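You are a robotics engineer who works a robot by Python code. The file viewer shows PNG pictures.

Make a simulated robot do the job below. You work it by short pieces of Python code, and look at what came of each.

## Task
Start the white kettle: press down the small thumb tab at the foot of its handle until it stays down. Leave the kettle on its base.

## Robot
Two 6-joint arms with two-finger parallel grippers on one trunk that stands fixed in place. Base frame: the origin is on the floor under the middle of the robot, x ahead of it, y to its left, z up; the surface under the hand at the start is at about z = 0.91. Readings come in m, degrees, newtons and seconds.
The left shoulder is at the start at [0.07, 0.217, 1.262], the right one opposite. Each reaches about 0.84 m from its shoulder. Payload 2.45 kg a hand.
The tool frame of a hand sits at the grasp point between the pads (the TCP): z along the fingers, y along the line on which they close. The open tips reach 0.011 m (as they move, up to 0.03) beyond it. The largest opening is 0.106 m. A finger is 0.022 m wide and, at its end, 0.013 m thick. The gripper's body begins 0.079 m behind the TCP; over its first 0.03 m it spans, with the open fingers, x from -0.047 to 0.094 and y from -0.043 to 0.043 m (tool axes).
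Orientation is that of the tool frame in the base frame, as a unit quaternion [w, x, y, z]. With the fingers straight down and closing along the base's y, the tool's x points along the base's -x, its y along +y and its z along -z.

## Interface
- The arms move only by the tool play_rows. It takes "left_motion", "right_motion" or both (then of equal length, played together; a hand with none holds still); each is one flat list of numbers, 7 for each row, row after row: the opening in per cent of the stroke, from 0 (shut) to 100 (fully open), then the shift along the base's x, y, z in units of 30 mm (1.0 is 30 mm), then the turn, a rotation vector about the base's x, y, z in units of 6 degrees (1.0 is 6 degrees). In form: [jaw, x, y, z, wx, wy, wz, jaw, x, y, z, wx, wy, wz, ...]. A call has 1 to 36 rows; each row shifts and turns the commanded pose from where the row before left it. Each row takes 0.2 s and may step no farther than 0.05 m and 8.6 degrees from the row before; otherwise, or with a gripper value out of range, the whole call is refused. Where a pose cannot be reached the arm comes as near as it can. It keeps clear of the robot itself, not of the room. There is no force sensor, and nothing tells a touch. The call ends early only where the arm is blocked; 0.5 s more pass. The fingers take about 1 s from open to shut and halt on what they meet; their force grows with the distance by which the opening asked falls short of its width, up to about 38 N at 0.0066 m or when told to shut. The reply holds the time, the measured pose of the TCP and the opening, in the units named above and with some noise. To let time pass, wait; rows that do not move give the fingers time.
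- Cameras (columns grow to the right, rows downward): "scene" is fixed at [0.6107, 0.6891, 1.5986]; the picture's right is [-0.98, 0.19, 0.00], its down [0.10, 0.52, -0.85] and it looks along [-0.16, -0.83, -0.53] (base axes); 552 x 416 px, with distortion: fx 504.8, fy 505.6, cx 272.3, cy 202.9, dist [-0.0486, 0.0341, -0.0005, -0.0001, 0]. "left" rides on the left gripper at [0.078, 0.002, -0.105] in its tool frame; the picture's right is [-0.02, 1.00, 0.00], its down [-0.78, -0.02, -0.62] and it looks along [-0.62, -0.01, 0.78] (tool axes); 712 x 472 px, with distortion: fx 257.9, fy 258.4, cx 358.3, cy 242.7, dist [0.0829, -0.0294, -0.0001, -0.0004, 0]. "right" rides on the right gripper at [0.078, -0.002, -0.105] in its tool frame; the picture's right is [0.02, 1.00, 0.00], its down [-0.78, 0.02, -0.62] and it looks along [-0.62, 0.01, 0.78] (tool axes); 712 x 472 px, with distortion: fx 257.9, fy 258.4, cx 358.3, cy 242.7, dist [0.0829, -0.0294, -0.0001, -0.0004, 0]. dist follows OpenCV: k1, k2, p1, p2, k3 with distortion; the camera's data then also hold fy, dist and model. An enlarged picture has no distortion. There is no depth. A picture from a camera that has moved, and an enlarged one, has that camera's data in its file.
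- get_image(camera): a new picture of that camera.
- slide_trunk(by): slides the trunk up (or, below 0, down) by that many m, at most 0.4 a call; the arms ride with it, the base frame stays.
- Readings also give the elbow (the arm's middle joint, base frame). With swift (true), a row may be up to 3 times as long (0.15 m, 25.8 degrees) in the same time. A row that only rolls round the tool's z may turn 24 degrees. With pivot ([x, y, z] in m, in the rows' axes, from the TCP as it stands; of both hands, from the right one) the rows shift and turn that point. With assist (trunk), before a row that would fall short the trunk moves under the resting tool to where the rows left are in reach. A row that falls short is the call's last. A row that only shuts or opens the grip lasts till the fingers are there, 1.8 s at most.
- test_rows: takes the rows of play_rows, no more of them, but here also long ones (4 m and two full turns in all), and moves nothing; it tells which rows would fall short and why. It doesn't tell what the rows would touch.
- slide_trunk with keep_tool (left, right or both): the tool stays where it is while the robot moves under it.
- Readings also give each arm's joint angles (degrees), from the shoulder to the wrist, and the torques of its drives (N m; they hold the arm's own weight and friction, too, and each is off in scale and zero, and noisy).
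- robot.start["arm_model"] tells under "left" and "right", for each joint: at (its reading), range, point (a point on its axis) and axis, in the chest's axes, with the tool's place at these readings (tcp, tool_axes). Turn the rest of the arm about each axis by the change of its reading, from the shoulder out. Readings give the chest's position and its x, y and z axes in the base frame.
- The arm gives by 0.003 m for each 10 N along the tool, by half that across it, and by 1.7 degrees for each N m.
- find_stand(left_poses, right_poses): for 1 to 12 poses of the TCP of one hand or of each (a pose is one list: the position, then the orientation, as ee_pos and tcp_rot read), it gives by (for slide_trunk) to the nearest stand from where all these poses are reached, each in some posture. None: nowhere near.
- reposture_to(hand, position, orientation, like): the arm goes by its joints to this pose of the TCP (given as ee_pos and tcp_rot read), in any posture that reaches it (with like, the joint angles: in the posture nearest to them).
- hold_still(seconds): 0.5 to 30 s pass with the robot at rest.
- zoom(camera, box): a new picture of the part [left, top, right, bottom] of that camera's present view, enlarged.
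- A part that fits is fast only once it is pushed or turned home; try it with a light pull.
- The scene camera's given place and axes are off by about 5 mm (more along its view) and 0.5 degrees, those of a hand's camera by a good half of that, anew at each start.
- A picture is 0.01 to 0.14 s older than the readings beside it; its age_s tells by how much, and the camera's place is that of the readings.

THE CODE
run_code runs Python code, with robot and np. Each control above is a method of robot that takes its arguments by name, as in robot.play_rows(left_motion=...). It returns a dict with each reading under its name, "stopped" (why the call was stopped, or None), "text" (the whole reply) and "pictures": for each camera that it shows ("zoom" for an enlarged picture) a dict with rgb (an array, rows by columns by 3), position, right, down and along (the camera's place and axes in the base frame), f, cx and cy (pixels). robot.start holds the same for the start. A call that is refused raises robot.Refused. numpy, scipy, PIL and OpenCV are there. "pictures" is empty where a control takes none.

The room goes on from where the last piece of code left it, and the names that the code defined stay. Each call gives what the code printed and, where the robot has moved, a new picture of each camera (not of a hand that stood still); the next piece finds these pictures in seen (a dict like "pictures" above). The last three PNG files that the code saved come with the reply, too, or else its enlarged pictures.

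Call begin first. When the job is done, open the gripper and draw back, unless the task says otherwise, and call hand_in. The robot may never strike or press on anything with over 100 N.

Request:
begin()

```text
The code runs in /workdir/runs/start0.
time: 0.0
left_ee_pos: [0.4031, 0.3366, 1.1504]
left_tcp_rot: [-0.001, 0.001, 1.0, -0.001]
left_opening: 0.106
left_joint angles: [-1.7, 134.1, 0.0, 118.8, 129.7, -68.8, 21.8]
left_joint torques: [9.45, 8.52, -0.04, -5.91, -0.02, 0.15, -0.01]
left_elbow: [0.1073, 0.4308, 1.4678]
right_ee_pos: [0.3647, -0.4831, 1.2494]
right_tcp_rot: [0.0, 0.0, 1.0, 0.0]
right_opening: 0.1058
right_joint angles: [25.3, 103.0, 0.0, 99.8, 107.2, -112.7, 10.3]
right_joint torques: [4.83, 15.04, -0.14, -1.45, 0.03, -0.05, -0.05]
right_elbow: [0.0677, -0.5066, 1.3362]
trunk travel left (down, up): [-0.734, 0.206]
chest position: [0.0029, -0.0003, 1.2615]
chest axes: [[1.0, 0.0, -0.0019], [0.0, 1.0, 0.0005], [0.0019, -0.0005, 1.0]]
at 0 s; pictures: scene, right, left
```

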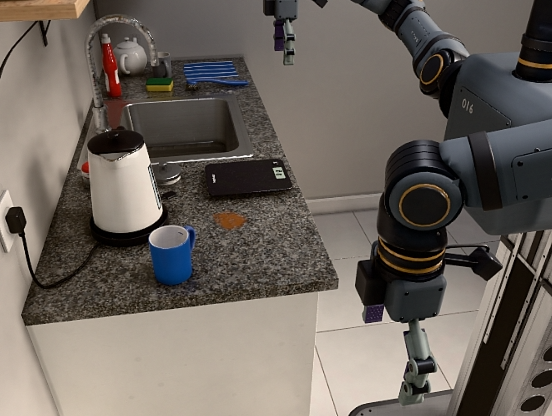

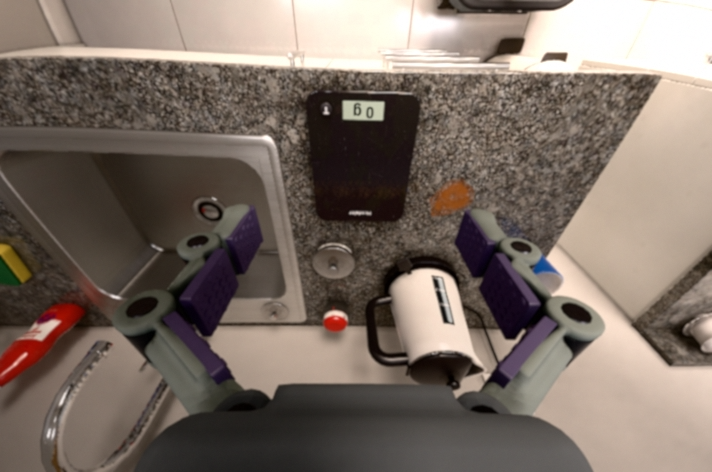

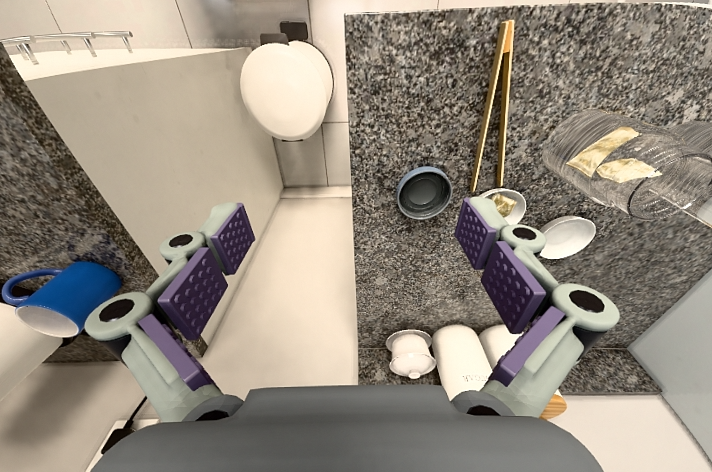

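```python
s=robot.start
print({k:v for k,v in s.items() if k not in('pictures','text')})
for k,p in s['pictures'].items():
    print(k,{a:b for a,b in p.items() if a!='rgb'})
z=robot.zoom(camera='scene',box=[60,110,220,270])
z2=robot.zoom(camera='right',box=[330,230,510,410])
```

```text
{'stopped': None, 'time': 0.0, 'left_ee_pos': [0.4031, 0.3366, 1.1504], 'left_tcp_rot': [-0.001, 0.001, 1.0, -0.001], 'left_opening': 0.106, 'left_joint angles': [-1.7, 134.1, 0.0, 118.8, 129.7, -68.8, 21.8], 'left_joint torques': [9.45, 8.52, -0.04, -5.91, -0.02, 0.15, -0.01], 'left_elbow': [0.1073, 0.4308, 1.4678], 'right_ee_pos': [0.3647, -0.4831, 1.2494], 'right_tcp_rot': [0.0, 0.0, 1.0, 0.0], 'right_opening': 0.1058, 'right_joint angles': [25.3, 103.0, 0.0, 99.8, 107.2, -112.7, 10.3], 'right_joint torques': [4.83, 15.04, -0.14, -1.45, 0.03, -0.05, -0.05], 'right_elbow': [0.0677, -0.5066, 1.3362], 'trunk travel left (down, up)': [-0.734, 0.206], 'chest position': [0.0029, -0.0003, 1.2615], 'chest axes': [[1.0, 0.0, -0.0019], [0.0, 1.0, 0.0005], [0.0019, -0.0005, 1.0]], 'arm_model': {'left': {'at': [-1.68, 134.14, 0.0, 118.84, 129.68, -68.76, 21.8], 'range': [[-66.0, 170.0], [-23.0, 147.0], [0.0, 0.0], [2.0, 144.0], [-164.0, 164.0], [-115.0, 55.0], [-172.0, 172.0]], 'point': [[0.0676, 0.1483, 0.0005], [0.0676, 0.2173, 0.0005], [0.0693, 0.2814, 0.0626], [0.1029, 0.431, 0.2067], [0.207, 0.4139, 0.1872], [0.397, 0.338, 0.1084], [0.3971, 0.3379, 0.0534]], 'axis': [[0.0, -1.0, 0.0005], [0.9996, 0.0, -0.0274], [0.0, 0.0, 0.0], [-0.0197, 0.696, -0.7178], [-0.8664, 0.3463, 0.3596], [-0.3714, -0.9285, -0.0006], [-0.0029, 0.0005, 1.0]], 'slides': [False, False, False, False, False, False, False], 'tcp': [0.3976, 0.3379, -0.1086], 'tool_axes': [[-1.0, 0.0, -0.0029], [0.0, 1.0, -0.0005], [0.0029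, -0.0005, -1.0]]}, 'right': {'at': [25.31, 103.0, 0.0, 99.77, 107.21, -112.71, 10.32], 'range': [[-66.0, 170.0], [-23.0, 147.0], [0.0, 0.0], [2.0, 144.0], [-164.0, 164.0], [-115.0, 55.0], [-172.0, 172.0]], 'point': [[0.0676, -0.147, 0.0006], [0.0676, -0.216, 0.0007], [0.059, -0.303, 0.0189], [0.0656, -0.506, 0.074], [0.1608, -0.5173, 0.1222], [0.3595, -0.481, 0.2073], [0.3597, -0.481, 0.1523]], 'axis': [[0.0, -1.0, 0.0005], [-0.9032, -0.0002, -0.4293], [0.0, 0.0, 0.0], [-0.4182, 0.2255, 0.8799], [0.9065, 0.1655, 0.3885], [0.1792, -0.9838, 0.001], [0.0028, -0.0005, -1.0]], 'slides': [False, False, False, False, False, False, False], 'tcp': [0.3601, -0.4811, -0.0097], 'tool_axes': [[-1.0, -0.0001, -0.0028], [-0.0001, 1.0, -0.0005], [0.0028, -0.0005, -1.0]]}}}
scene {'position': array([0.6107, 0.6891, 1.5986]), 'right': array([-0.9817,  0.1902,  0.    ]), 'down': array([ 0.1009,  0.5209, -0.8477]), 'along': array([-0.1612, -0.8322, -0.5305]), 'f': 504.8, 'cx': 272.3, 'cy': 202.9, 'fy': 505.6, 'dist': array([-0.0486,  0.0341, -0.0005, -0.0001,  0.    ]), 'model': 'radial', 'age_s': 0.103}
right {'position': array([ 0.2892, -0.484 ,  1.3568]), 'right': array([-0.023 ,  0.9998,  0.0016]), 'down': array([0.7837, 0.0171, 0.6209]), 'along': array([ 0.6206,  0.0156, -0.7839]), 'f': 257.9, 'cx': 358.3, 'cy': 242.7, 'fy': 258.4, 'dist': array([ 0.0829, -0.0294, -0.0001, -0.0004,  0.    ]), 'model': 'radial', 'age_s': 0.096}
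left {'position': array([0.3241, 0.3376, 1.2562]), 'right': array([2.200e-02, 9.998e-01, 4.000e-04]), 'down': array([ 0.7829, -0.0176,  0.6219]), 'along': array([ 0.6218, -0.0133, -0.7832]), 'f': 257.9, 'cx': 358.3, 'cy': 242.7, 'fy': 258.4, 'dist': array([ 0.0829, -0.0294, -0.0001, -0.0004,  0.    ]), 'model': 'radial', 'age_s': 0.085}
at 0 s; pictures: 002_zoom.png, 003_zoom.png
```

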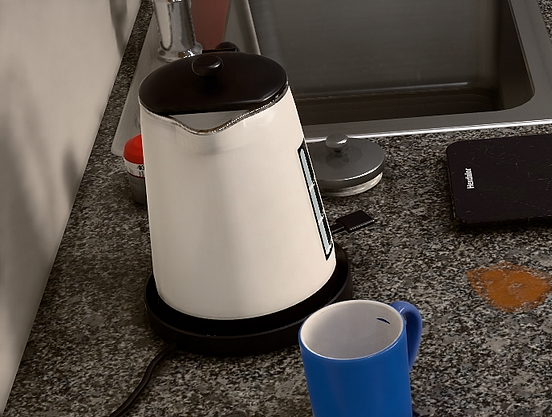

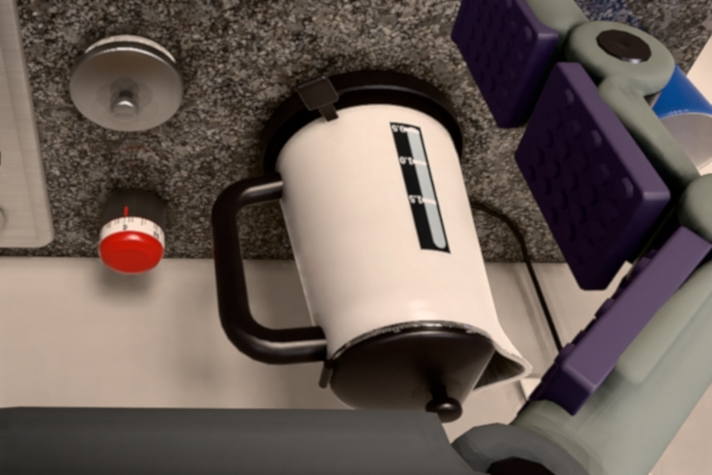

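```python
import cv2
from PIL import Image
def ray(p,u,v):
    if 'dist' in p and p.get('dist') is not None and np.any(np.array(p['dist'])!=0):
        K=np.array([[p['f'],0,p['cx']],[0,p.get('fy',p['f']),p['cy']],[0,0,1]])
        x,y=cv2.undistortPoints(np.array([[[u,v]]],float),K,np.array(p['dist'],float))[0,0]
    else:
        x=(u-p['cx'])/p['f'];y=(v-p['cy'])/p.get('fy',p['f'])
    d=np.array(p['right'])*x+np.array(p['down'])*y+np.array(p['along'])
    return np.array(p['position']),d/np.linalg.norm(d)
def tri(rs):
    A=np.zeros((3,3));b=np.zeros(3)
    for o,d in rs:
        M=np.eye(3)-np.outer(d,d);A+=M;b+=M@o
    X=np.linalg.solve(A,b)
    return X,[np.linalg.norm(np.cross(X-o,d)) for o,d in rs]
def onz(r,z):
    o,d=r;return o+d*(z-o[2])/d[2]
def proj(p,X):
    v=np.array(X)-np.array(p['position'])
    x=v@p['right']/(v@p['along']);y=v@p['down']/(v@p['along'])
    if 'dist' in p and p.get('dist') is not None:
        k=p['dist'];r2=x*x+y*y;s=1+k[0]*r2+k[1]*r2*r2
        x,y=x*s+2*k[2]*x*y+k[3]*(r2+2*x*x),y*s+k[2]*(r2+2*y*y)+2*k[3]*x*y
    return np.array([p['cx']+p['f']*x,p['cy']+p.get('fy',p['f'])*y])
Z1=z['pictures']['zoom'];Z2=z2['pictures']['zoom']
print({a:b for a,b in Z1.items() if a!='rgb'})
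print(tri([ray(Z1,355,220),ray(Z2,318,93)]))
print('knob',tri([ray(Z1,207,65),ray(Z2,445,408)]))
print('lid knob',tri([ray(Z1,338,141),ray(Z2,124,100)]))
print('timer',tri([ray(Z1,140,148),ray(Z2,131,252)]))
print('spout',tri([ray(Z1,205,132),ray(Z2,530,370)]))
z3=robot.zoom(camera='scene',box=[135,185,205,235])
z4=robot.zoom(camera='right',box=[360,240,450,310])
```

```text
{'position': array([0.6107, 0.6891, 1.5986]), 'right': array([-0.9817,  0.1902,  0.    ]), 'down': array([ 0.1009,  0.5209, -0.8477]), 'along': array([-0.1612, -0.8322, -0.5305]), 'f': 1307.1, 'cx': 620.9, 'cy': 242.0, 'age_s': 0.103}
(array([ 0.65381228, -0.38079582,  0.96892029]), [np.float64(0.0022954173411218123), np.float64(0.0022954173411216775)])
knob (array([ 0.75015036, -0.3145268 ,  1.16026456]), [np.float64(0.0052994321594752505), np.float64(0.005299432159475528)])
lid knob (array([ 0.66480485, -0.52944582,  0.9734412 ]), [np.float64(0.005945395492584911), np.float64(0.005945395492584988)])
timer (array([ 0.85667007, -0.53081931,  0.98033161]), [np.float64(0.009161667435982405), np.float64(0.009161667435982101)])
spout (array([ 0.75143656, -0.249767  ,  1.13399895]), [np.float64(0.004616993362260178), np.float64(0.0046169933622600785)])
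at 0 s; pictures: 004_zoom.png, 005_zoom.png
```

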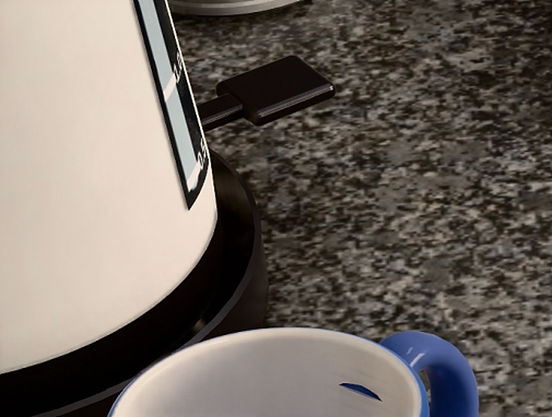

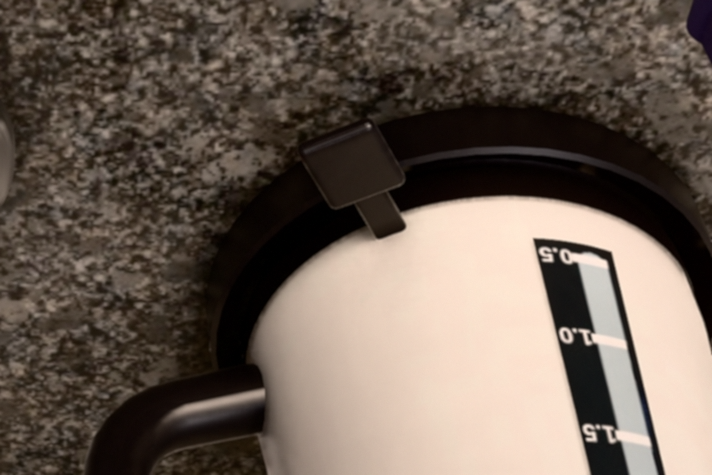

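```python
from scipy.spatial.transform import Rotation as R
Z3=z3['pictures']['zoom'];Z4=z4['pictures']['zoom']
C=[]
for a,b in [((216,82),(333,209)),((293,55),(302,152)),((334,86),(371,121)),((252,115),(405,178))]:
    X,e=tri([ray(Z3,*a),ray(Z4,*b)]);C.append(X);print(X,e)
C=np.array(C);print(C.mean(0), (C[0]+C[3]-C[1]-C[2])/2,(C[2]+C[3]-C[1]-C[0])/2)
def Rq(q): return R.from_quat([q[1],q[2],q[3],q[0]])
def qR(r):
    q=r.as_quat();return [q[3],q[0],q[1],q[2]]
R0=Rq([0,0,1,0])
def ori(yaw,tilt): return R.from_euler('z',yaw,degrees=True)*R.from_euler('y',-tilt,degrees=True)*R0
state={'r':robot.start}
def rows_to(p0,r0,p1,r1,jaw,step=0.03,ast=6):
    dp=np.array(p1)-np.array(p0);w=np.degrees((r1*r0.inv()).as_rotvec())
    n=int(max(1,np.ceil(np.linalg.norm(dp)/step),np.ceil(np.linalg.norm(w)/ast)))
    return [float(x) for x in ([jaw]+list(dp/n/0.03)+list(w/n/6))*n]
r1=ori(32,25);print(r1.as_matrix())
cp=np.array(s['right_ee_pos']);cr=Rq(s['right_tcp_rot'])
p1=np.array([0.60,-0.415,1.06])
rows=rows_to(cp,cr,p1,r1,100)
print(robot.test_rows(right_motion=rows+rows_to(p1,r1,[0.654,-0.381,0.95],r1,100))['text'])
```

```text
[ 0.67153113 -0.38502559  0.96968775] [np.float64(0.0023877938238033537), np.float64(0.002387793823803614)]
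[ 0.64790607 -0.39731889  0.9696296 ] [np.float64(0.0023145797250292816), np.float64(0.002314579725029354)]
[ 0.6360392  -0.37806808  0.96848127] [np.float64(0.002281814422879533), np.float64(0.002281814422879289)]
[ 0.66038281 -0.36452244  0.96828617] [np.float64(0.00323305855165292), np.float64(0.0032330585516528064)]
[ 0.6539648  -0.38123375  0.9690212 ] [ 2.39843313e-02  1.29194711e-02 -6.84808716e-05] [-0.0115076   0.01987698 -0.00127495]
[[-0.76859259 -0.52991926  0.35840061]
 [-0.48026996  0.8480481   0.22395356]
 [-0.42261826  0.         -0.90630779]]
right hand would fall short: row 11, 12, 13, 14, 15, 16 (row 11: joint 4 at its end (1 is at the shoulder); short by 0.013 m and 2.0 degrees; another posture of the arm reaches the last pose; with assist the robot looks for a place from which the rows are in reach)
at 0 s; pictures: scene
```

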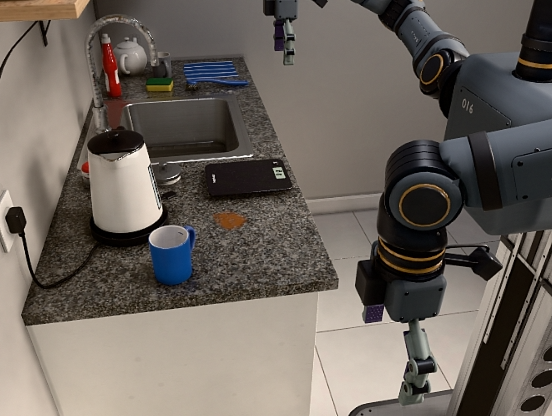

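```python
from scipy.optimize import least_squares
M=s['arm_model']['right']
def fk(q,chest=np.array(s['chest position'])):
    Rr=R.identity();t=np.zeros(3);pts=[]
    for i in range(7):
        a=np.array(M['axis'][i]);p=np.array(M['point'][i])
        pts.append(Rr.apply(p)+t+chest)
        if np.linalg.norm(a)==0: continue
        ri=R.from_rotvec(a/np.linalg.norm(a)*np.radians(q[i]-M['at'][i]))
        t=Rr.apply(p-ri.apply(p))+t;Rr=Rr*ri
    return Rr.apply(M['tcp'])+t+chest,Rr*R.from_matrix(np.array(M['tool_axes']).T),pts
idx=[0,1,3,4,5,6]
lo=np.array([M['range'][i][0] for i in idx]);hi=np.array([M['range'][i][1] for i in idx])
def ik(p,r,q0,chest=np.array(s['chest position'])):
    def f(x):
        q=np.zeros(7);q[idx]=x;P,Q,_=fk(q,chest)
        return np.r_[P-p,0.2*(Q*r.inv()).as_rotvec()]
    o=least_squares(f,np.clip(np.array(q0)[idx],lo+.01,hi-.01),bounds=(lo,hi))
    q=np.zeros(7);q[idx]=o.x;return q,np.linalg.norm(o.fun)
q=np.array(s['right_joint angles'])
from scipy.spatial.transform import Slerp
sl=Slerp([0,1],R.concatenate([cr,r1]))
for t in np.linspace(0,1,11):
    q,e=ik(cp+(p1-cp)*t,sl(t),q);print(q.round(0),round(e,4),fk(q)[2][3].round(2))
rng=np.random.default_rng(0)
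for yaw,tilt in [(30,25),(30,35),(15,30),(30,45)]:
    sols=[]
    for k in range(20):
        q0=np.zeros(7);q0[idx]=rng.uniform(lo,hi)
        q,e=ik(np.array([0.654,-0.381,0.96]),ori(yaw,tilt),q0)
        if e<1e-3 and not any(np.abs(q-x).max()<2 for x in sols): sols.append(q)
    print(yaw,tilt)
    for q in sols: print('  ',q.round(0),fk(q)[2][3].round(2))
```

```text
[  24.  103.    0.   99.  107. -112.   10.] 0.0 [ 0.07 -0.51  1.34]
[  19.  105.    0.  100.  109. -104.    7.] 0.0 [ 0.07 -0.5   1.35]
[ 13. 109.   0.  99. 111. -95.   3.] 0.0 [ 0.08 -0.5   1.36]
[  7. 112.   0.  99. 115. -86.  -1.] 0.0 [ 0.09 -0.49  1.38]
[ -0. 116.   0.  98. 119. -77.  -6.] 0.0 [ 0.1  -0.48  1.39]
[ -7. 120.   0.  96. 124. -68. -12.] 0.0 [ 0.12 -0.47  1.41]
[-14. 125.   0.  94. 130. -60. -18.] 0.0 [ 0.14 -0.46  1.42]
[-21. 129.   0.  91. 138. -53. -26.] 0.0 [ 0.16 -0.45  1.43]
[-28. 133.   0.  88. 147. -47. -35.] 0.0 [ 0.19 -0.44  1.43]
[-35. 137.   0.  84. 158. -42. -46.] 0.0 [ 0.22 -0.42  1.42]
[-39. 139.   0.  83. 164. -37. -52.] 0.0098 [ 0.23 -0.41  1.42]
30 25
   [ 41.  27.   0.  64.  37. -89. -39.] [ 0.27 -0.35  1.08]
30 35
   [ 34.  31.   0.  70.  49. -80. -39.] [ 0.24 -0.37  1.07]
15 30
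   [ 34.  28.   0.  75.  36. -82. -21.] [ 0.24 -0.36  1.06]
30 45
   [ 28.  35.   0.  73.  61. -69. -42.] [ 0.21 -0.39  1.06]
   [ -64.  145.    0.   74. -121.  -30. -115.] [ 0.3  -0.39  1.34]
   [-64. 145.   0.  74.  59.  30.  65.] [ 0.3  -0.39  1.34]
at 0 s; pictures: none, as the robot has not moved
```

```python
r1=ori(29,28)
q=np.array([41,27,0,64,37,-89,-39.])
for p in [[0.654,-0.381,0.945],[0.654,-0.381,0.99],[0.61,-0.405,1.06],[0.55,-0.43,1.12],[0.50,-0.45,1.16],[0.46,-0.46,1.2]]:
    q,e=ik(np.array(p),r1,q);print(p,q.round(0),round(e,4),fk(q)[2][3].round(2),fk(q)[2][5].round(2))
```

```text
[0.654, -0.381, 0.945] [ 38.  28.   0.  66.  40. -84. -39.] 0.0 [ 0.26 -0.36  1.07] [ 0.56 -0.43  1.14]
[0.654, -0.381, 0.99] [ 41.  29.   0.  69.  41. -90. -36.] 0.0 [ 0.26 -0.36  1.09] [ 0.56 -0.43  1.18]
[0.61, -0.405, 1.06] [ 39.  39.   0.  81.  51. -98. -30.] 0.0 [ 0.24 -0.4   1.1 ] [ 0.52 -0.45  1.25]
[0.55, -0.43, 1.12] [ 33.  56.   0.  92.  70. -99. -22.] 0.0 [ 0.19 -0.46  1.14] [ 0.46 -0.48  1.31]
[0.5, -0.45, 1.16] [ 15.  90.   0.  98. 102. -78. -21.] 0.0007 [ 0.1  -0.51  1.27] [ 0.41 -0.5   1.35]
[0.46, -0.46, 1.2] [ 23.  90.   0.  96. 103. -91. -20.] 0.0178 [ 0.1  -0.51  1.27] [ 0.39 -0.51  1.4 ]
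at 0 s; pictures: none, as the robot has not moved
```

```python
p1=np.array([0.54,-0.44,1.11])
q,e=ik(p1,r1,[33,56,0,92,70,-99,-22]);print(q,e)
o=robot.reposture_to(hand='right',position=list(map(float,p1)),orientation=list(map(float,qR(r1))),like=list(map(float,q)))
print(o['text'])
```

```text
[ 28.38179432  61.72082372   0.          93.03335933  75.1279729
 -94.24245394 -22.31714893] 5.039609512795909e-09
time: 2.7
left_ee_pos: [0.403, 0.3365, 1.1506]
left_tcp_rot: [-0.001, 0.001, 1.0, 0.0]
left_opening: 0.106
left_joint angles: [-1.5, 134.2, 0.0, 118.9, 129.8, -68.9, 21.8]
left_joint torques: [8.42, 8.86, 0.16, -5.73, -0.03, 0.16, 0.0]
left_elbow: [0.1027, 0.4315, 1.4683]
right_ee_pos: [0.5386, -0.44, 1.1111]
right_tcp_rot: [0.232, -0.245, 0.939, 0.063]
right_opening: 0.1058
right_joint angles: [28.3, 62.5, 0.0, 93.4, 76.0, -94.2, -22.1]
right_joint torques: [8.87, 14.4, -0.19, 4.59, 0.57, 0.49, -0.02]
right_elbow: [0.1617, -0.4818, 1.1553]
trunk travel left (down, up): [-0.734, 0.206]
chest position: [0.0025, 0.0002, 1.2607]
chest axes: [[1.0, 0.0, -0.0022], [0.0, 1.0, 0.0005], [0.0022, -0.0005, 1.0]]
at 3 s; pictures: scene, right
```

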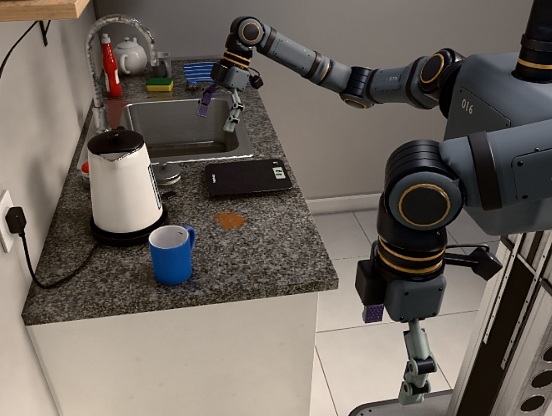

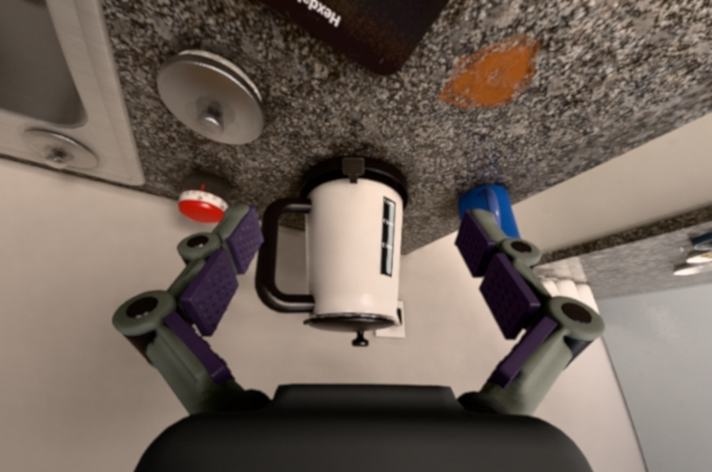

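```python
Z5=robot.zoom(camera='right',box=[300,135,410,208])['pictures']['zoom']
cmd={'p':p1.copy(),'r':r1}
def go(p,r=None,jaw=0,step=0.02,extra=0):
    r=cmd['r'] if r is None else r
    rows=rows_to(cmd['p'],cmd['r'],p,r,jaw,step)+[jaw,0,0,0,0,0,0]*extra
    o=robot.play_rows(right_motion=rows)
    cmd['p']=np.array(p,float);cmd['r']=r
    print(o['stopped'],'cmd',np.round(p,4),'got',o['right_ee_pos'],o['right_tcp_rot'],o['right_opening'],o['right_joint torques'],o['right_joint angles'])
    return o
o=go([0.615,-0.402,1.03],jaw=100)
print(proj(o['pictures']['right'],C.mean(0)))
Z6=robot.zoom(camera='right',box=[280,120,430,220])['pictures']['zoom']
```

```text
None cmd [ 0.615 -0.402  1.03 ] got [0.6151, -0.4008, 1.0299] [0.231, -0.245, 0.939, 0.063] 0.1058 [11.61, 10.09, -0.11, 8.12, 0.44, 0.48, 0.02] [36.4, 38.0, 0.0, 80.4, 50.6, -95.3, -31.1]
Traceback (most recent call last):
  File "code7", line 12, in <module>
    print(proj(o['pictures']['right'],C.mean(0)))
               ~~~~~~~~~~~~~^^^^^^^^^
KeyError: 'right'
at 4 s; pictures: scene, right, 010_zoom.png
```

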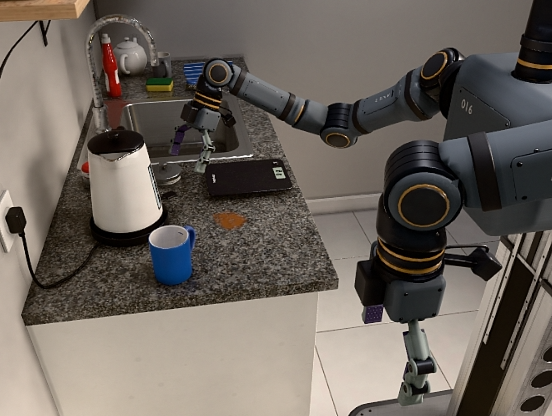

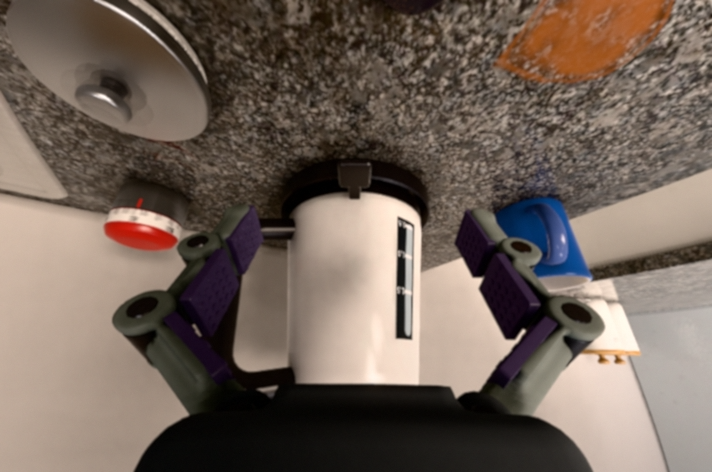

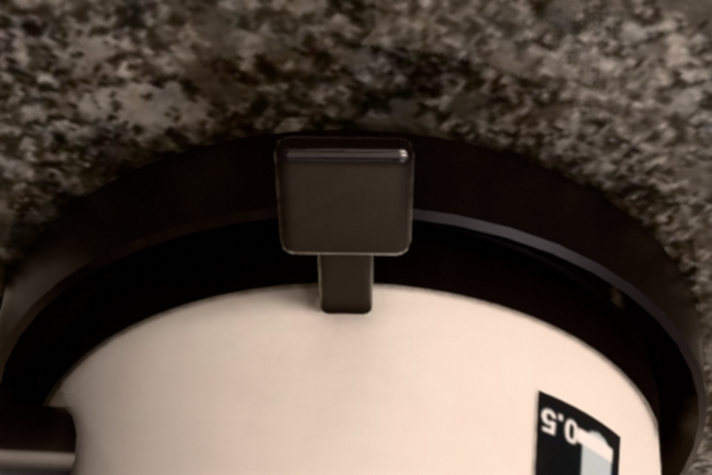

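```python
Z6=robot.zoom(camera='right',box=[295,140,415,220])['pictures']['zoom']
for Z in (Z5,Z6): print([proj(Z,c).round(0) for c in C])
o=robot.play_rows(right_motion=[0,0,0,0,0,0,0]);print(o['right_opening'],o['right_ee_pos'])
Z7=robot.zoom(camera='scene',box=[140,130,240,205])['pictures']['zoom']
Z8=robot.zoom(camera='right',box=[270,140,450,260])['pictures']['zoom']
```

```text
[array([284., 284.]), array([283., 188.]), array([413., 181.]), array([407., 281.])]
[array([275., 326.]), array([273., 197.]), array([464., 187.]), array([449., 321.])]
0.0 [0.6148, -0.402, 1.0303]
at 6 s; pictures: scene, right, 013_zoom.png, 015_zoom.png, 016_zoom.png
```

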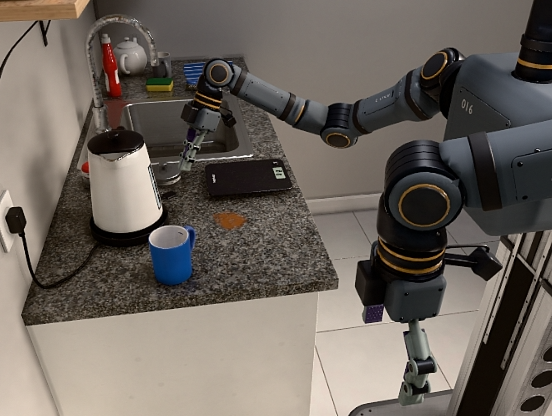

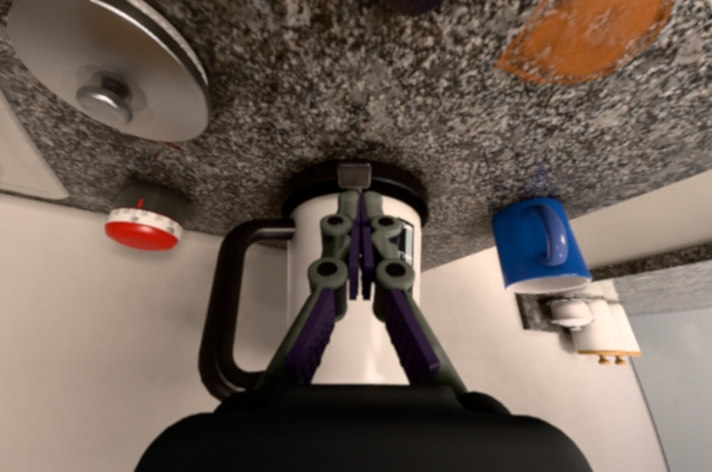

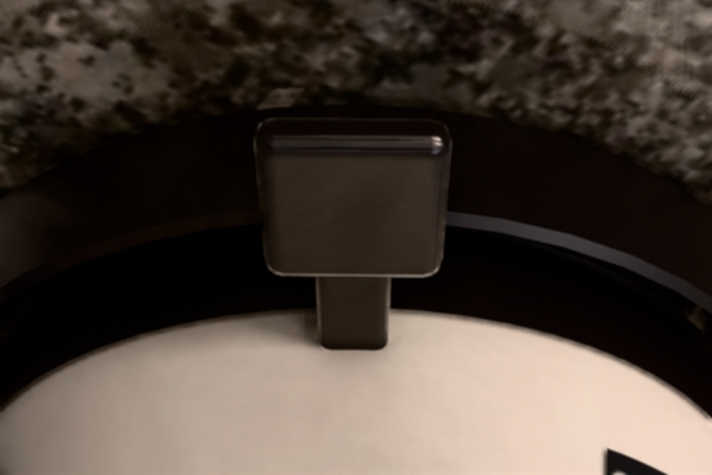

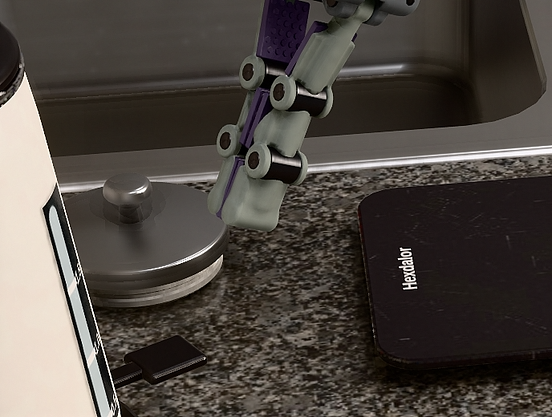

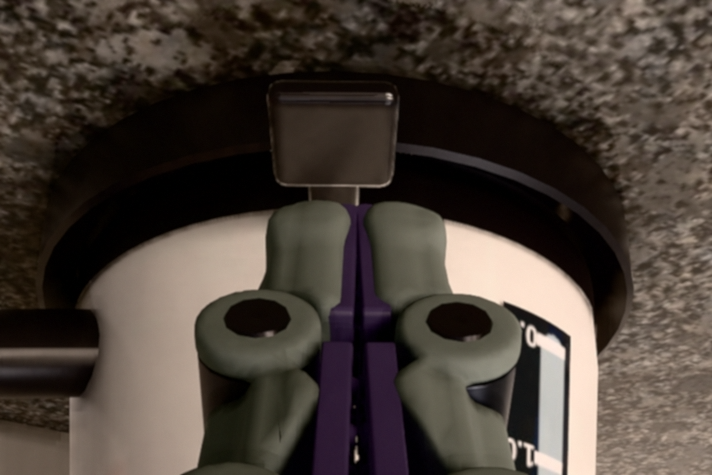

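```python
obs=[((333,210),(281,254),(267,275),(216,82)),((304,156),(277,152),(256,141),(293,55)),((373,125),(413,152),(451,141),(334,86)),((406,180),(410,254),(441,275),(252,115))]
C2=[]
for a,b,c,d in obs:
    X,e=tri([ray(Z4,*a),ray(Z5,*b),ray(Z6,*c)]);C2.append(X);print(X.round(4),np.round(e,4), proj(Z3,X).round(0),d)
C2=np.array(C2);print(C2.mean(0),(C2[0]+C2[3]-C2[1]-C2[2])/2,(C2[2]+C2[3]-C2[1]-C2[0])/2)
P=np.array(o['right_ee_pos']);Q=Rq(o['right_tcp_rot'])
oo,d=ray(Z8,357,204);ot=Q.inv().apply(oo-P);dt=Q.inv().apply(d);print(ot,dt)
for x in (0.011,0.008,0.005): print(ot+dt*(x-ot[0])/dt[0])
for zz in (0.011,0.02,0.03):
    print(zz,[proj(Z7,P+Q.apply([x,y,zz])).round(0) for x,y in[(0.011,0.013),(-0.011,0.013),(-0.011,0),(-0.011,-0.013)]])
print('tab in Z7',[proj(Z7,c).round(0) for c in C2])
```

```text
[ 0.6865 -0.3794  0.9506] [0.0009 0.0008 0.0004] [180. 154.] (216, 82)
[ 0.6694 -0.3898  0.9427] [0.0015 0.0013 0.0006] [239. 152.] (293, 55)
[ 0.6477 -0.3721  0.9513] [0.0017 0.0012 0.0007] [308. 151.] (334, 86)
[ 0.6707 -0.3587  0.9528] [0.0008 0.0009 0.0006] [232. 178.] (252, 115)
[ 0.66857192 -0.37497572  0.94936726] [0.02002428 0.01190492 0.004643  ] [-0.01875032  0.01920422  0.00542413]
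[ 0.07607798 -0.0017582  -0.10550232] [-0.46026013  0.01593766  0.88764103]
[0.011      0.00049529 0.02000471]
[0.008      0.00059917 0.02579041]
[0.005      0.00070305 0.0315761 ]
0.011 [array([272., 243.]), array([231., 236.]), array([216., 226.]), array([200., 215.])]
0.02 [array([266., 262.]), array([225., 256.]), array([209., 245.]), array([193., 234.])]
0.03 [array([258., 283.]), array([218., 277.]), array([202., 266.]), array([186., 255.])]
tab in Z7 [array([ 99., 404.]), array([140., 403.]), array([188., 403.]), array([135., 421.])]
at 6 s; pictures: none, as the robot has not moved
```

```python
u=np.array([np.cos(np.radians(29)),np.sin(np.radians(29)),0]);v=np.array([-u[1],u[0],0])
pb=np.array([0.615,-0.402,1.04])
def zat(X,w=60,cam='right'):
    p=robot.get_image(camera=cam)['pictures'][cam];c=proj(p,X)
    h=w*p['rgb'].shape[0]/p['rgb'].shape[1]
    return robot.zoom(camera=cam,box=[int(c[0]-w),int(c[1]-h),int(c[0]+w),int(c[1]+h)])['pictures']['zoom']
T=(C.mean(0)+C2.mean(0))/2
go(pb+0.055*v,extra=2);ZA=zat(T)
go(pb-0.055*v,extra=2);ZB=zat(T)
Image.fromarray(ZA['rgb']).save('A.png');Image.fromarray(ZB['rgb']).save('B.png')
```

```text
None cmd [ 0.5883 -0.3539  1.04  ] got [0.5864, -0.3541, 1.0416] [0.232, -0.243, 0.94, 0.059] 0.0 [11.46, 9.56, -0.29, 7.05, 0.54, 0.43, -0.11] [30.3, 37.9, 0.0, 94.5, 51.4, -98.1, -21.4]
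None cmd [ 0.6417 -0.4501  1.04  ] got [0.6445, -0.4507, 1.0397] [0.232, -0.244, 0.94, 0.059] 0.0 [13.7, 8.71, -0.13, 8.55, 0.62, 0.32, -0.03] [47.7, 37.0, 0.0, 63.1, 46.3, -94.2, -41.5]
at 10 s; pictures: scene, right, A.png, B.png
```

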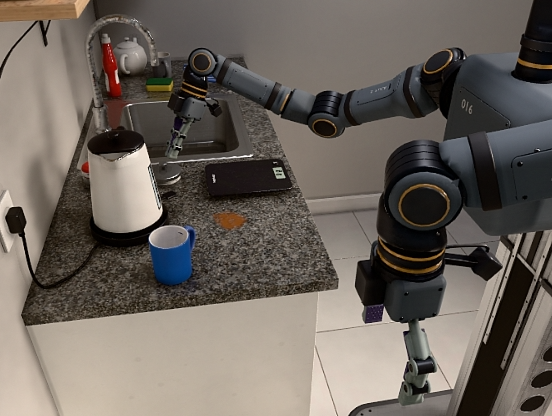

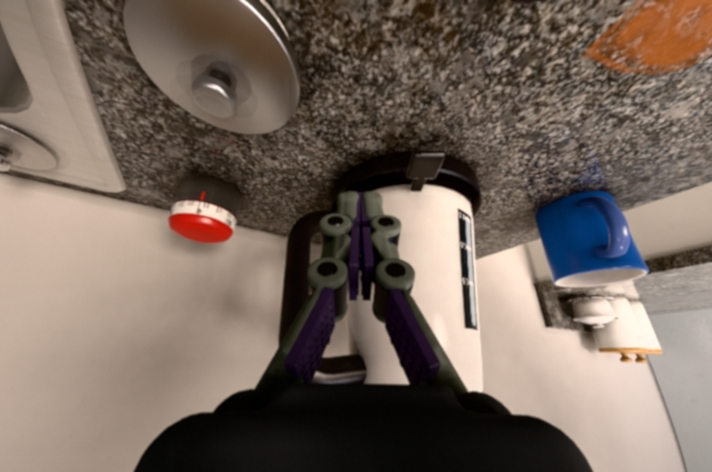

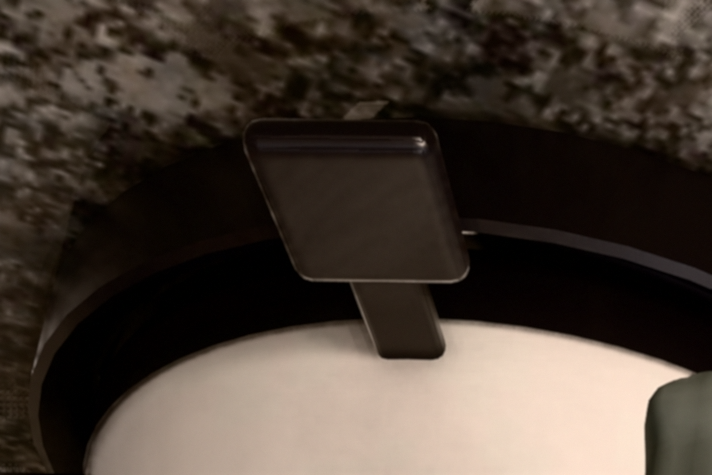

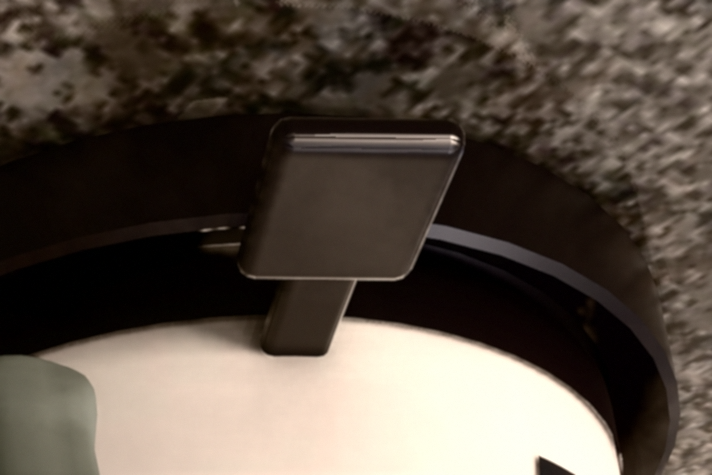

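```python
pts={'outer':((338,144),(372,141),(354,143),(345,153)),'inner':((382,281),(326,279),(354,275),(346,254)),'root':((413,358),(294,355),(355,349),(347,312))}
E={}
for k,(a,b,c,d) in pts.items():
    X,e=tri([ray(ZA,*a),ray(ZB,*b),ray(Z6,*c)]);E[k]=X;print(k,X.round(4),np.round(e,4),proj(Z5,X).round(0),d,proj(Z4,X).round(0),proj(Z7,X).round(0))
T=(E['outer']+E['inner'])/2;print(T,E['inner']-E['outer'])
Z9=robot.zoom(camera='scene',box=[130,130,230,205])['pictures']['zoom']
```

```text
outer [ 0.653  -0.3835  0.9516] [0.0001 0.0002 0.0001] [340. 153.] (345, 153) [335. 132.] [175. 390.]
inner [ 0.6764 -0.3702  0.9529] [0.0001 0.0001 0.0002] [341. 252.] (346, 254) [368. 190.] [121. 409.]
root [ 0.6952 -0.3594  0.9512] [0.0001 0.0001 0.0002] [342. 311.] (347, 312) [393. 229.] [ 78. 429.]
[ 0.66471575 -0.37683713  0.9522761 ] [0.02336342 0.01331794 0.00129477]
at 10 s; pictures: 025_zoom.png
```

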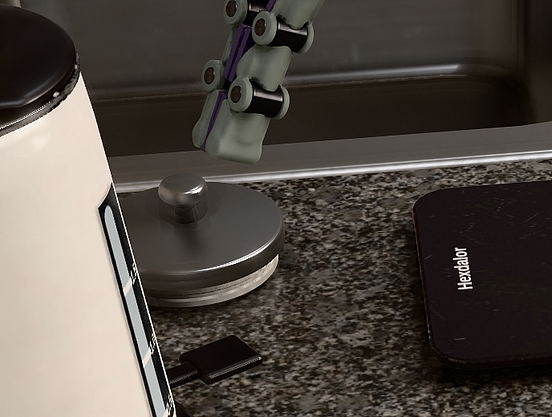

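```python
pc=T-0.005*u+np.array([0,0,0.026])
go(pb)
go(pc+[0,0,0.03],step=0.01)
o=go(pc+[0,0,0.010],step=0.005,extra=2)
def look():
    a=robot.zoom(camera='scene',box=[135,170,205,223])['pictures']['zoom']
    b=robot.zoom(camera='right',box=[280,150,440,256])['pictures']['zoom']
    return a,b
L0=look()
```

```text
None cmd [ 0.615 -0.402  1.04 ] got [0.6178, -0.4023, 1.0402] [0.234, -0.243, 0.94, 0.058] 0.0 [12.45, 9.09, -0.07, 7.54, 0.7, 0.38, -0.11] [37.7, 38.0, 0.0, 80.4, 49.9, -96.3, -30.8]
None cmd [ 0.6603 -0.3793  1.0083] got [0.661, -0.3785, 1.008] [0.233, -0.243, 0.94, 0.06] 0.0 [13.35, 7.02, -0.18, 9.42, 0.51, 0.52, -0.01] [43.8, 28.7, 0.0, 69.0, 39.9, -92.5, -35.8]
None cmd [ 0.6603 -0.3793  0.9883] got [0.661, -0.3802, 0.9887] [0.234, -0.244, 0.939, 0.059] 0.0 [12.96, 8.22, -0.11, 9.49, 0.64, 0.41, -0.03] [42.0, 28.4, 0.0, 68.1, 39.9, -90.0, -36.7]
at 14 s; pictures: scene, right, 029_zoom.png, 030_zoom.png
```

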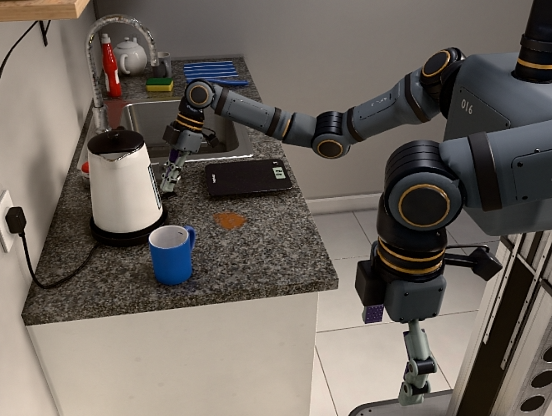

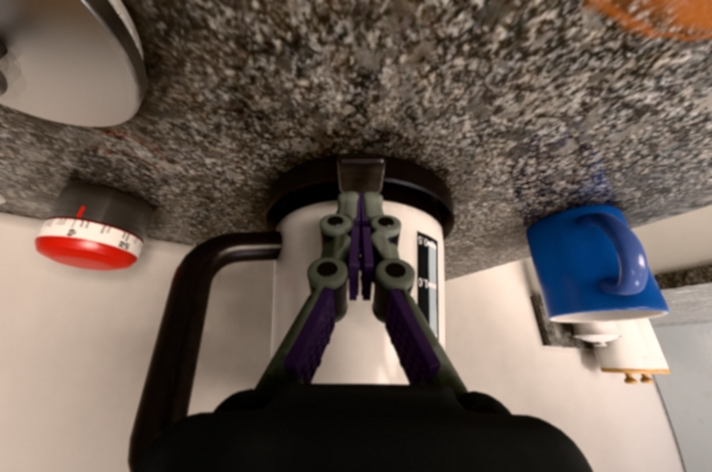

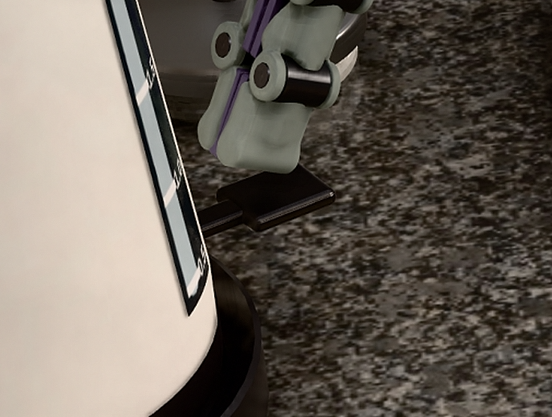

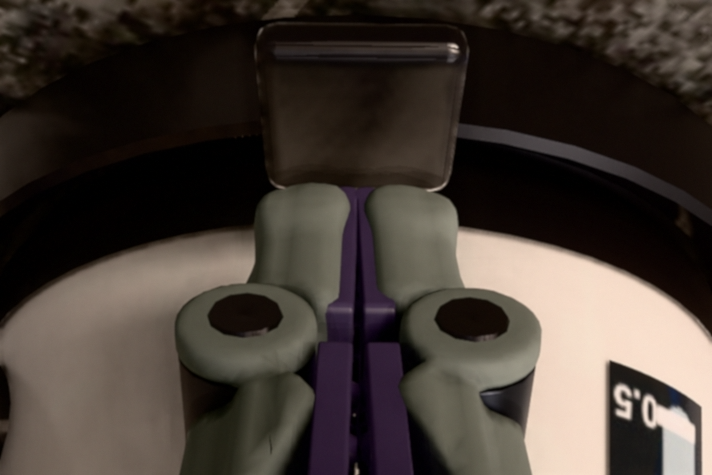

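```python
o=go(pc+[0,0,0.002],step=0.003,extra=1)
o=go(pc+[0,0,-0.005],step=0.002,extra=1)
L1=look()
```

```text
None cmd [ 0.6603 -0.3793  0.9803] got [0.6608, -0.3802, 0.9818] [0.234, -0.244, 0.939, 0.059] 0.0 [13.82, 7.37, -0.03, 8.8, 0.49, 0.46, -0.13] [41.6, 28.1, 0.0, 67.4, 39.7, -88.9, -37.2]
None cmd [ 0.6603 -0.3793  0.9733] got [0.6614, -0.3813, 0.9737] [0.234, -0.244, 0.939, 0.059] 0.0 [13.14, 7.1, -0.01, 8.85, 0.53, 0.45, -0.09] [41.0, 28.1, 0.0, 67.0, 39.8, -88.0, -37.5]
at 16 s; pictures: scene, right, 034_zoom.png, 035_zoom.png
```

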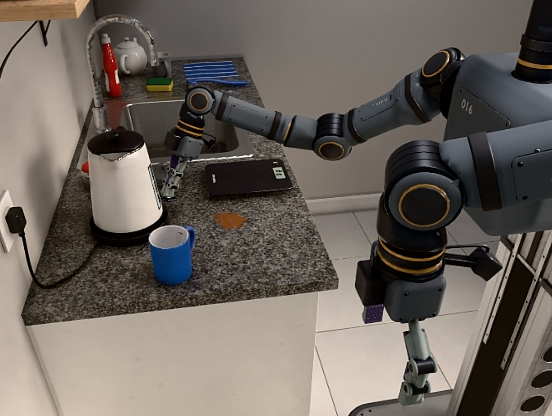

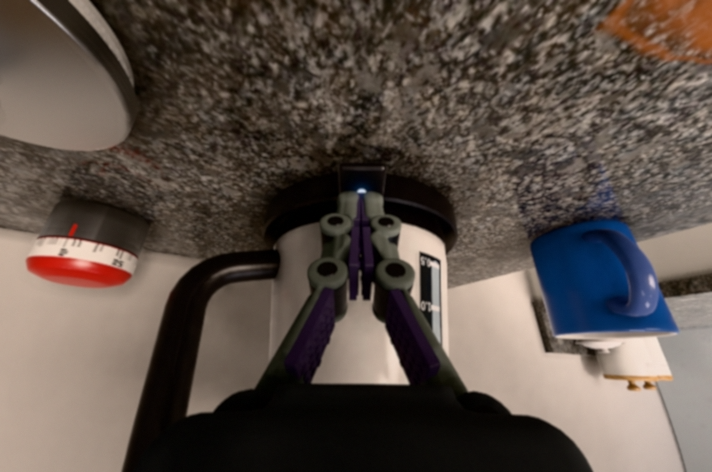

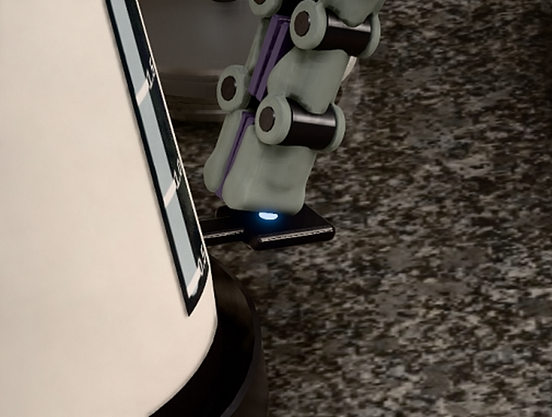

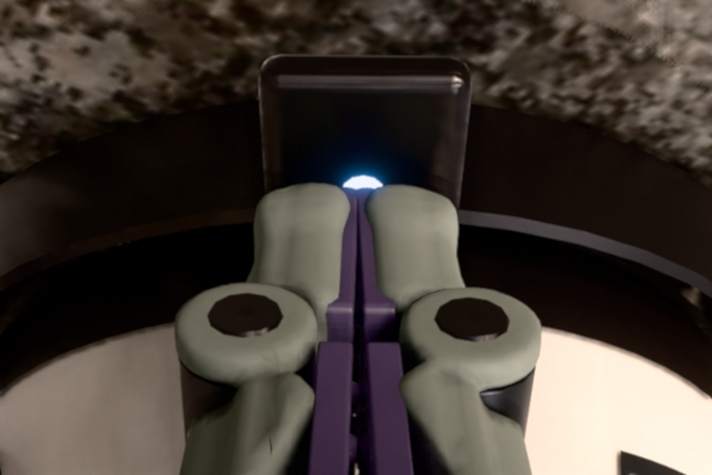

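```python
o=go(pc+[0,0,0.02],step=0.006)
o=go(pb,step=0.015,extra=1)
robot.hold_still(seconds=2)
L2=look()
```

```text
None cmd [ 0.6603 -0.3793  0.9983] got [0.6612, -0.3791, 0.9971] [0.234, -0.244, 0.939, 0.059] 0.0 [14.01, 7.93, 0.0, 8.83, 0.6, 0.34, -0.1] [42.9, 28.4, 0.0, 68.2, 39.7, -90.9, -36.4]
None cmd [ 0.615 -0.402  1.04 ] got [0.617, -0.4024, 1.0384] [0.234, -0.244, 0.939, 0.059] 0.0 [11.98, 9.09, -0.05, 8.36, 0.48, 0.4, 0.0] [37.5, 37.9, 0.0, 80.5, 50.0, -96.2, -30.7]
at 22 s; pictures: scene, right, 040_zoom.png, 041_zoom.png
```

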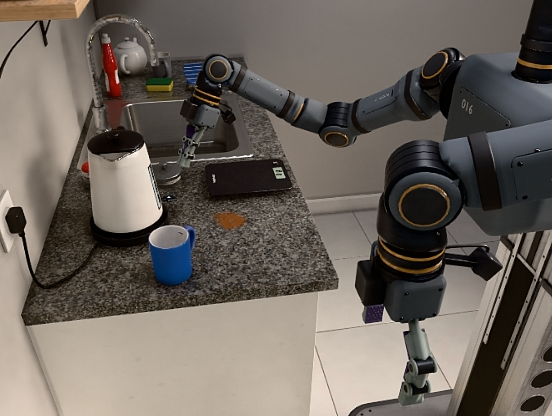

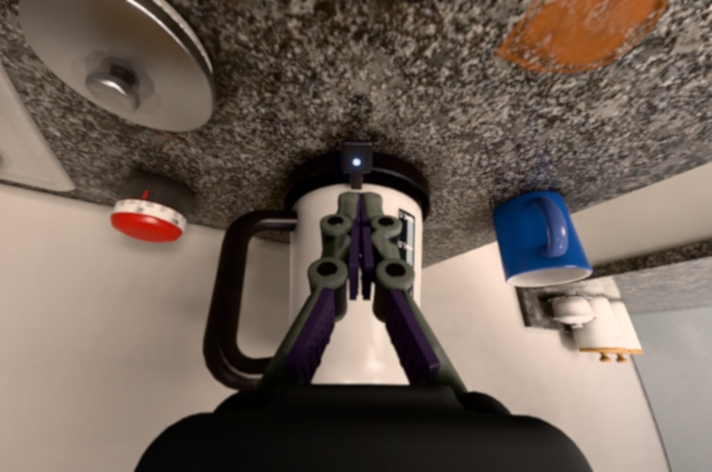

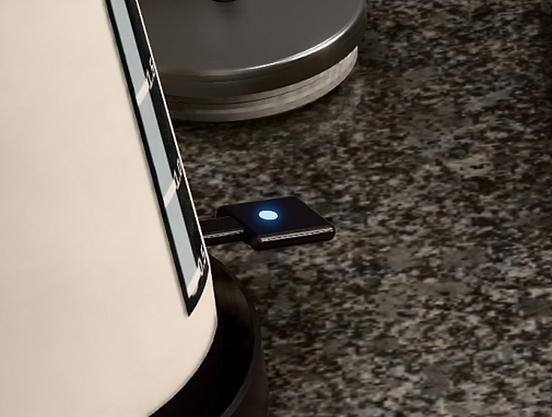

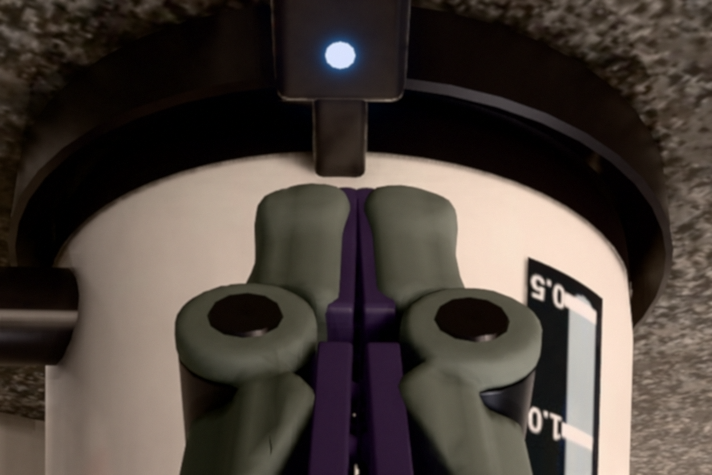

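```python
o=go([0.54,-0.44,1.11],jaw=0,step=0.02)
o=robot.play_rows(right_motion=[100,0,0,0,0,0,0]);print(o['right_opening'])
robot.hold_still(seconds=2)
a=robot.zoom(camera='scene',box=[60,110,220,270])
```

```text
None cmd [ 0.54 -0.44  1.11] got [0.542, -0.4391, 1.1107] [0.235, -0.244, 0.939, 0.059] 0.0 [8.59, 14.08, -0.15, 4.37, 0.5, 0.53, -0.08] [28.5, 62.0, 0.0, 93.7, 75.2, -94.4, -21.7]
0.1057
at 27 s; pictures: scene, right, 046_zoom.png
```

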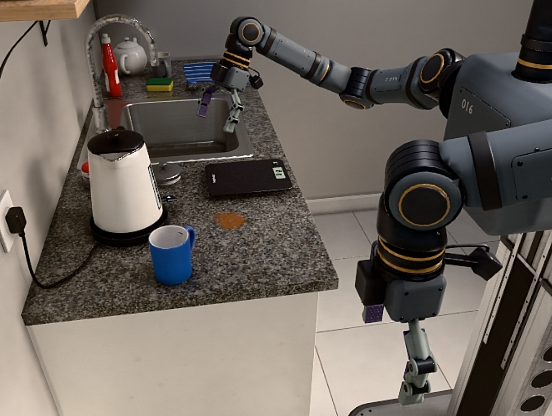

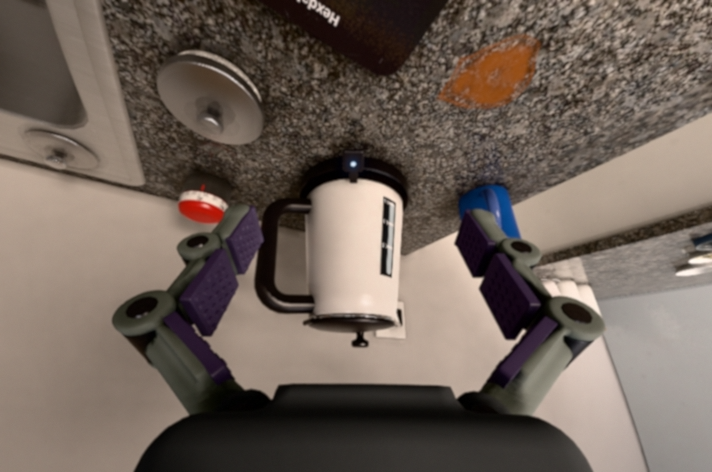

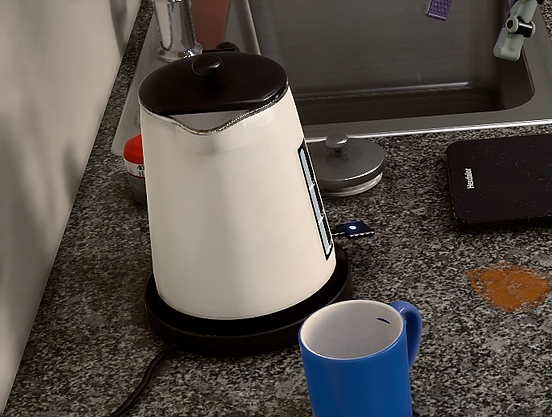

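Request:
hand_in()

```text
Handed in.
```

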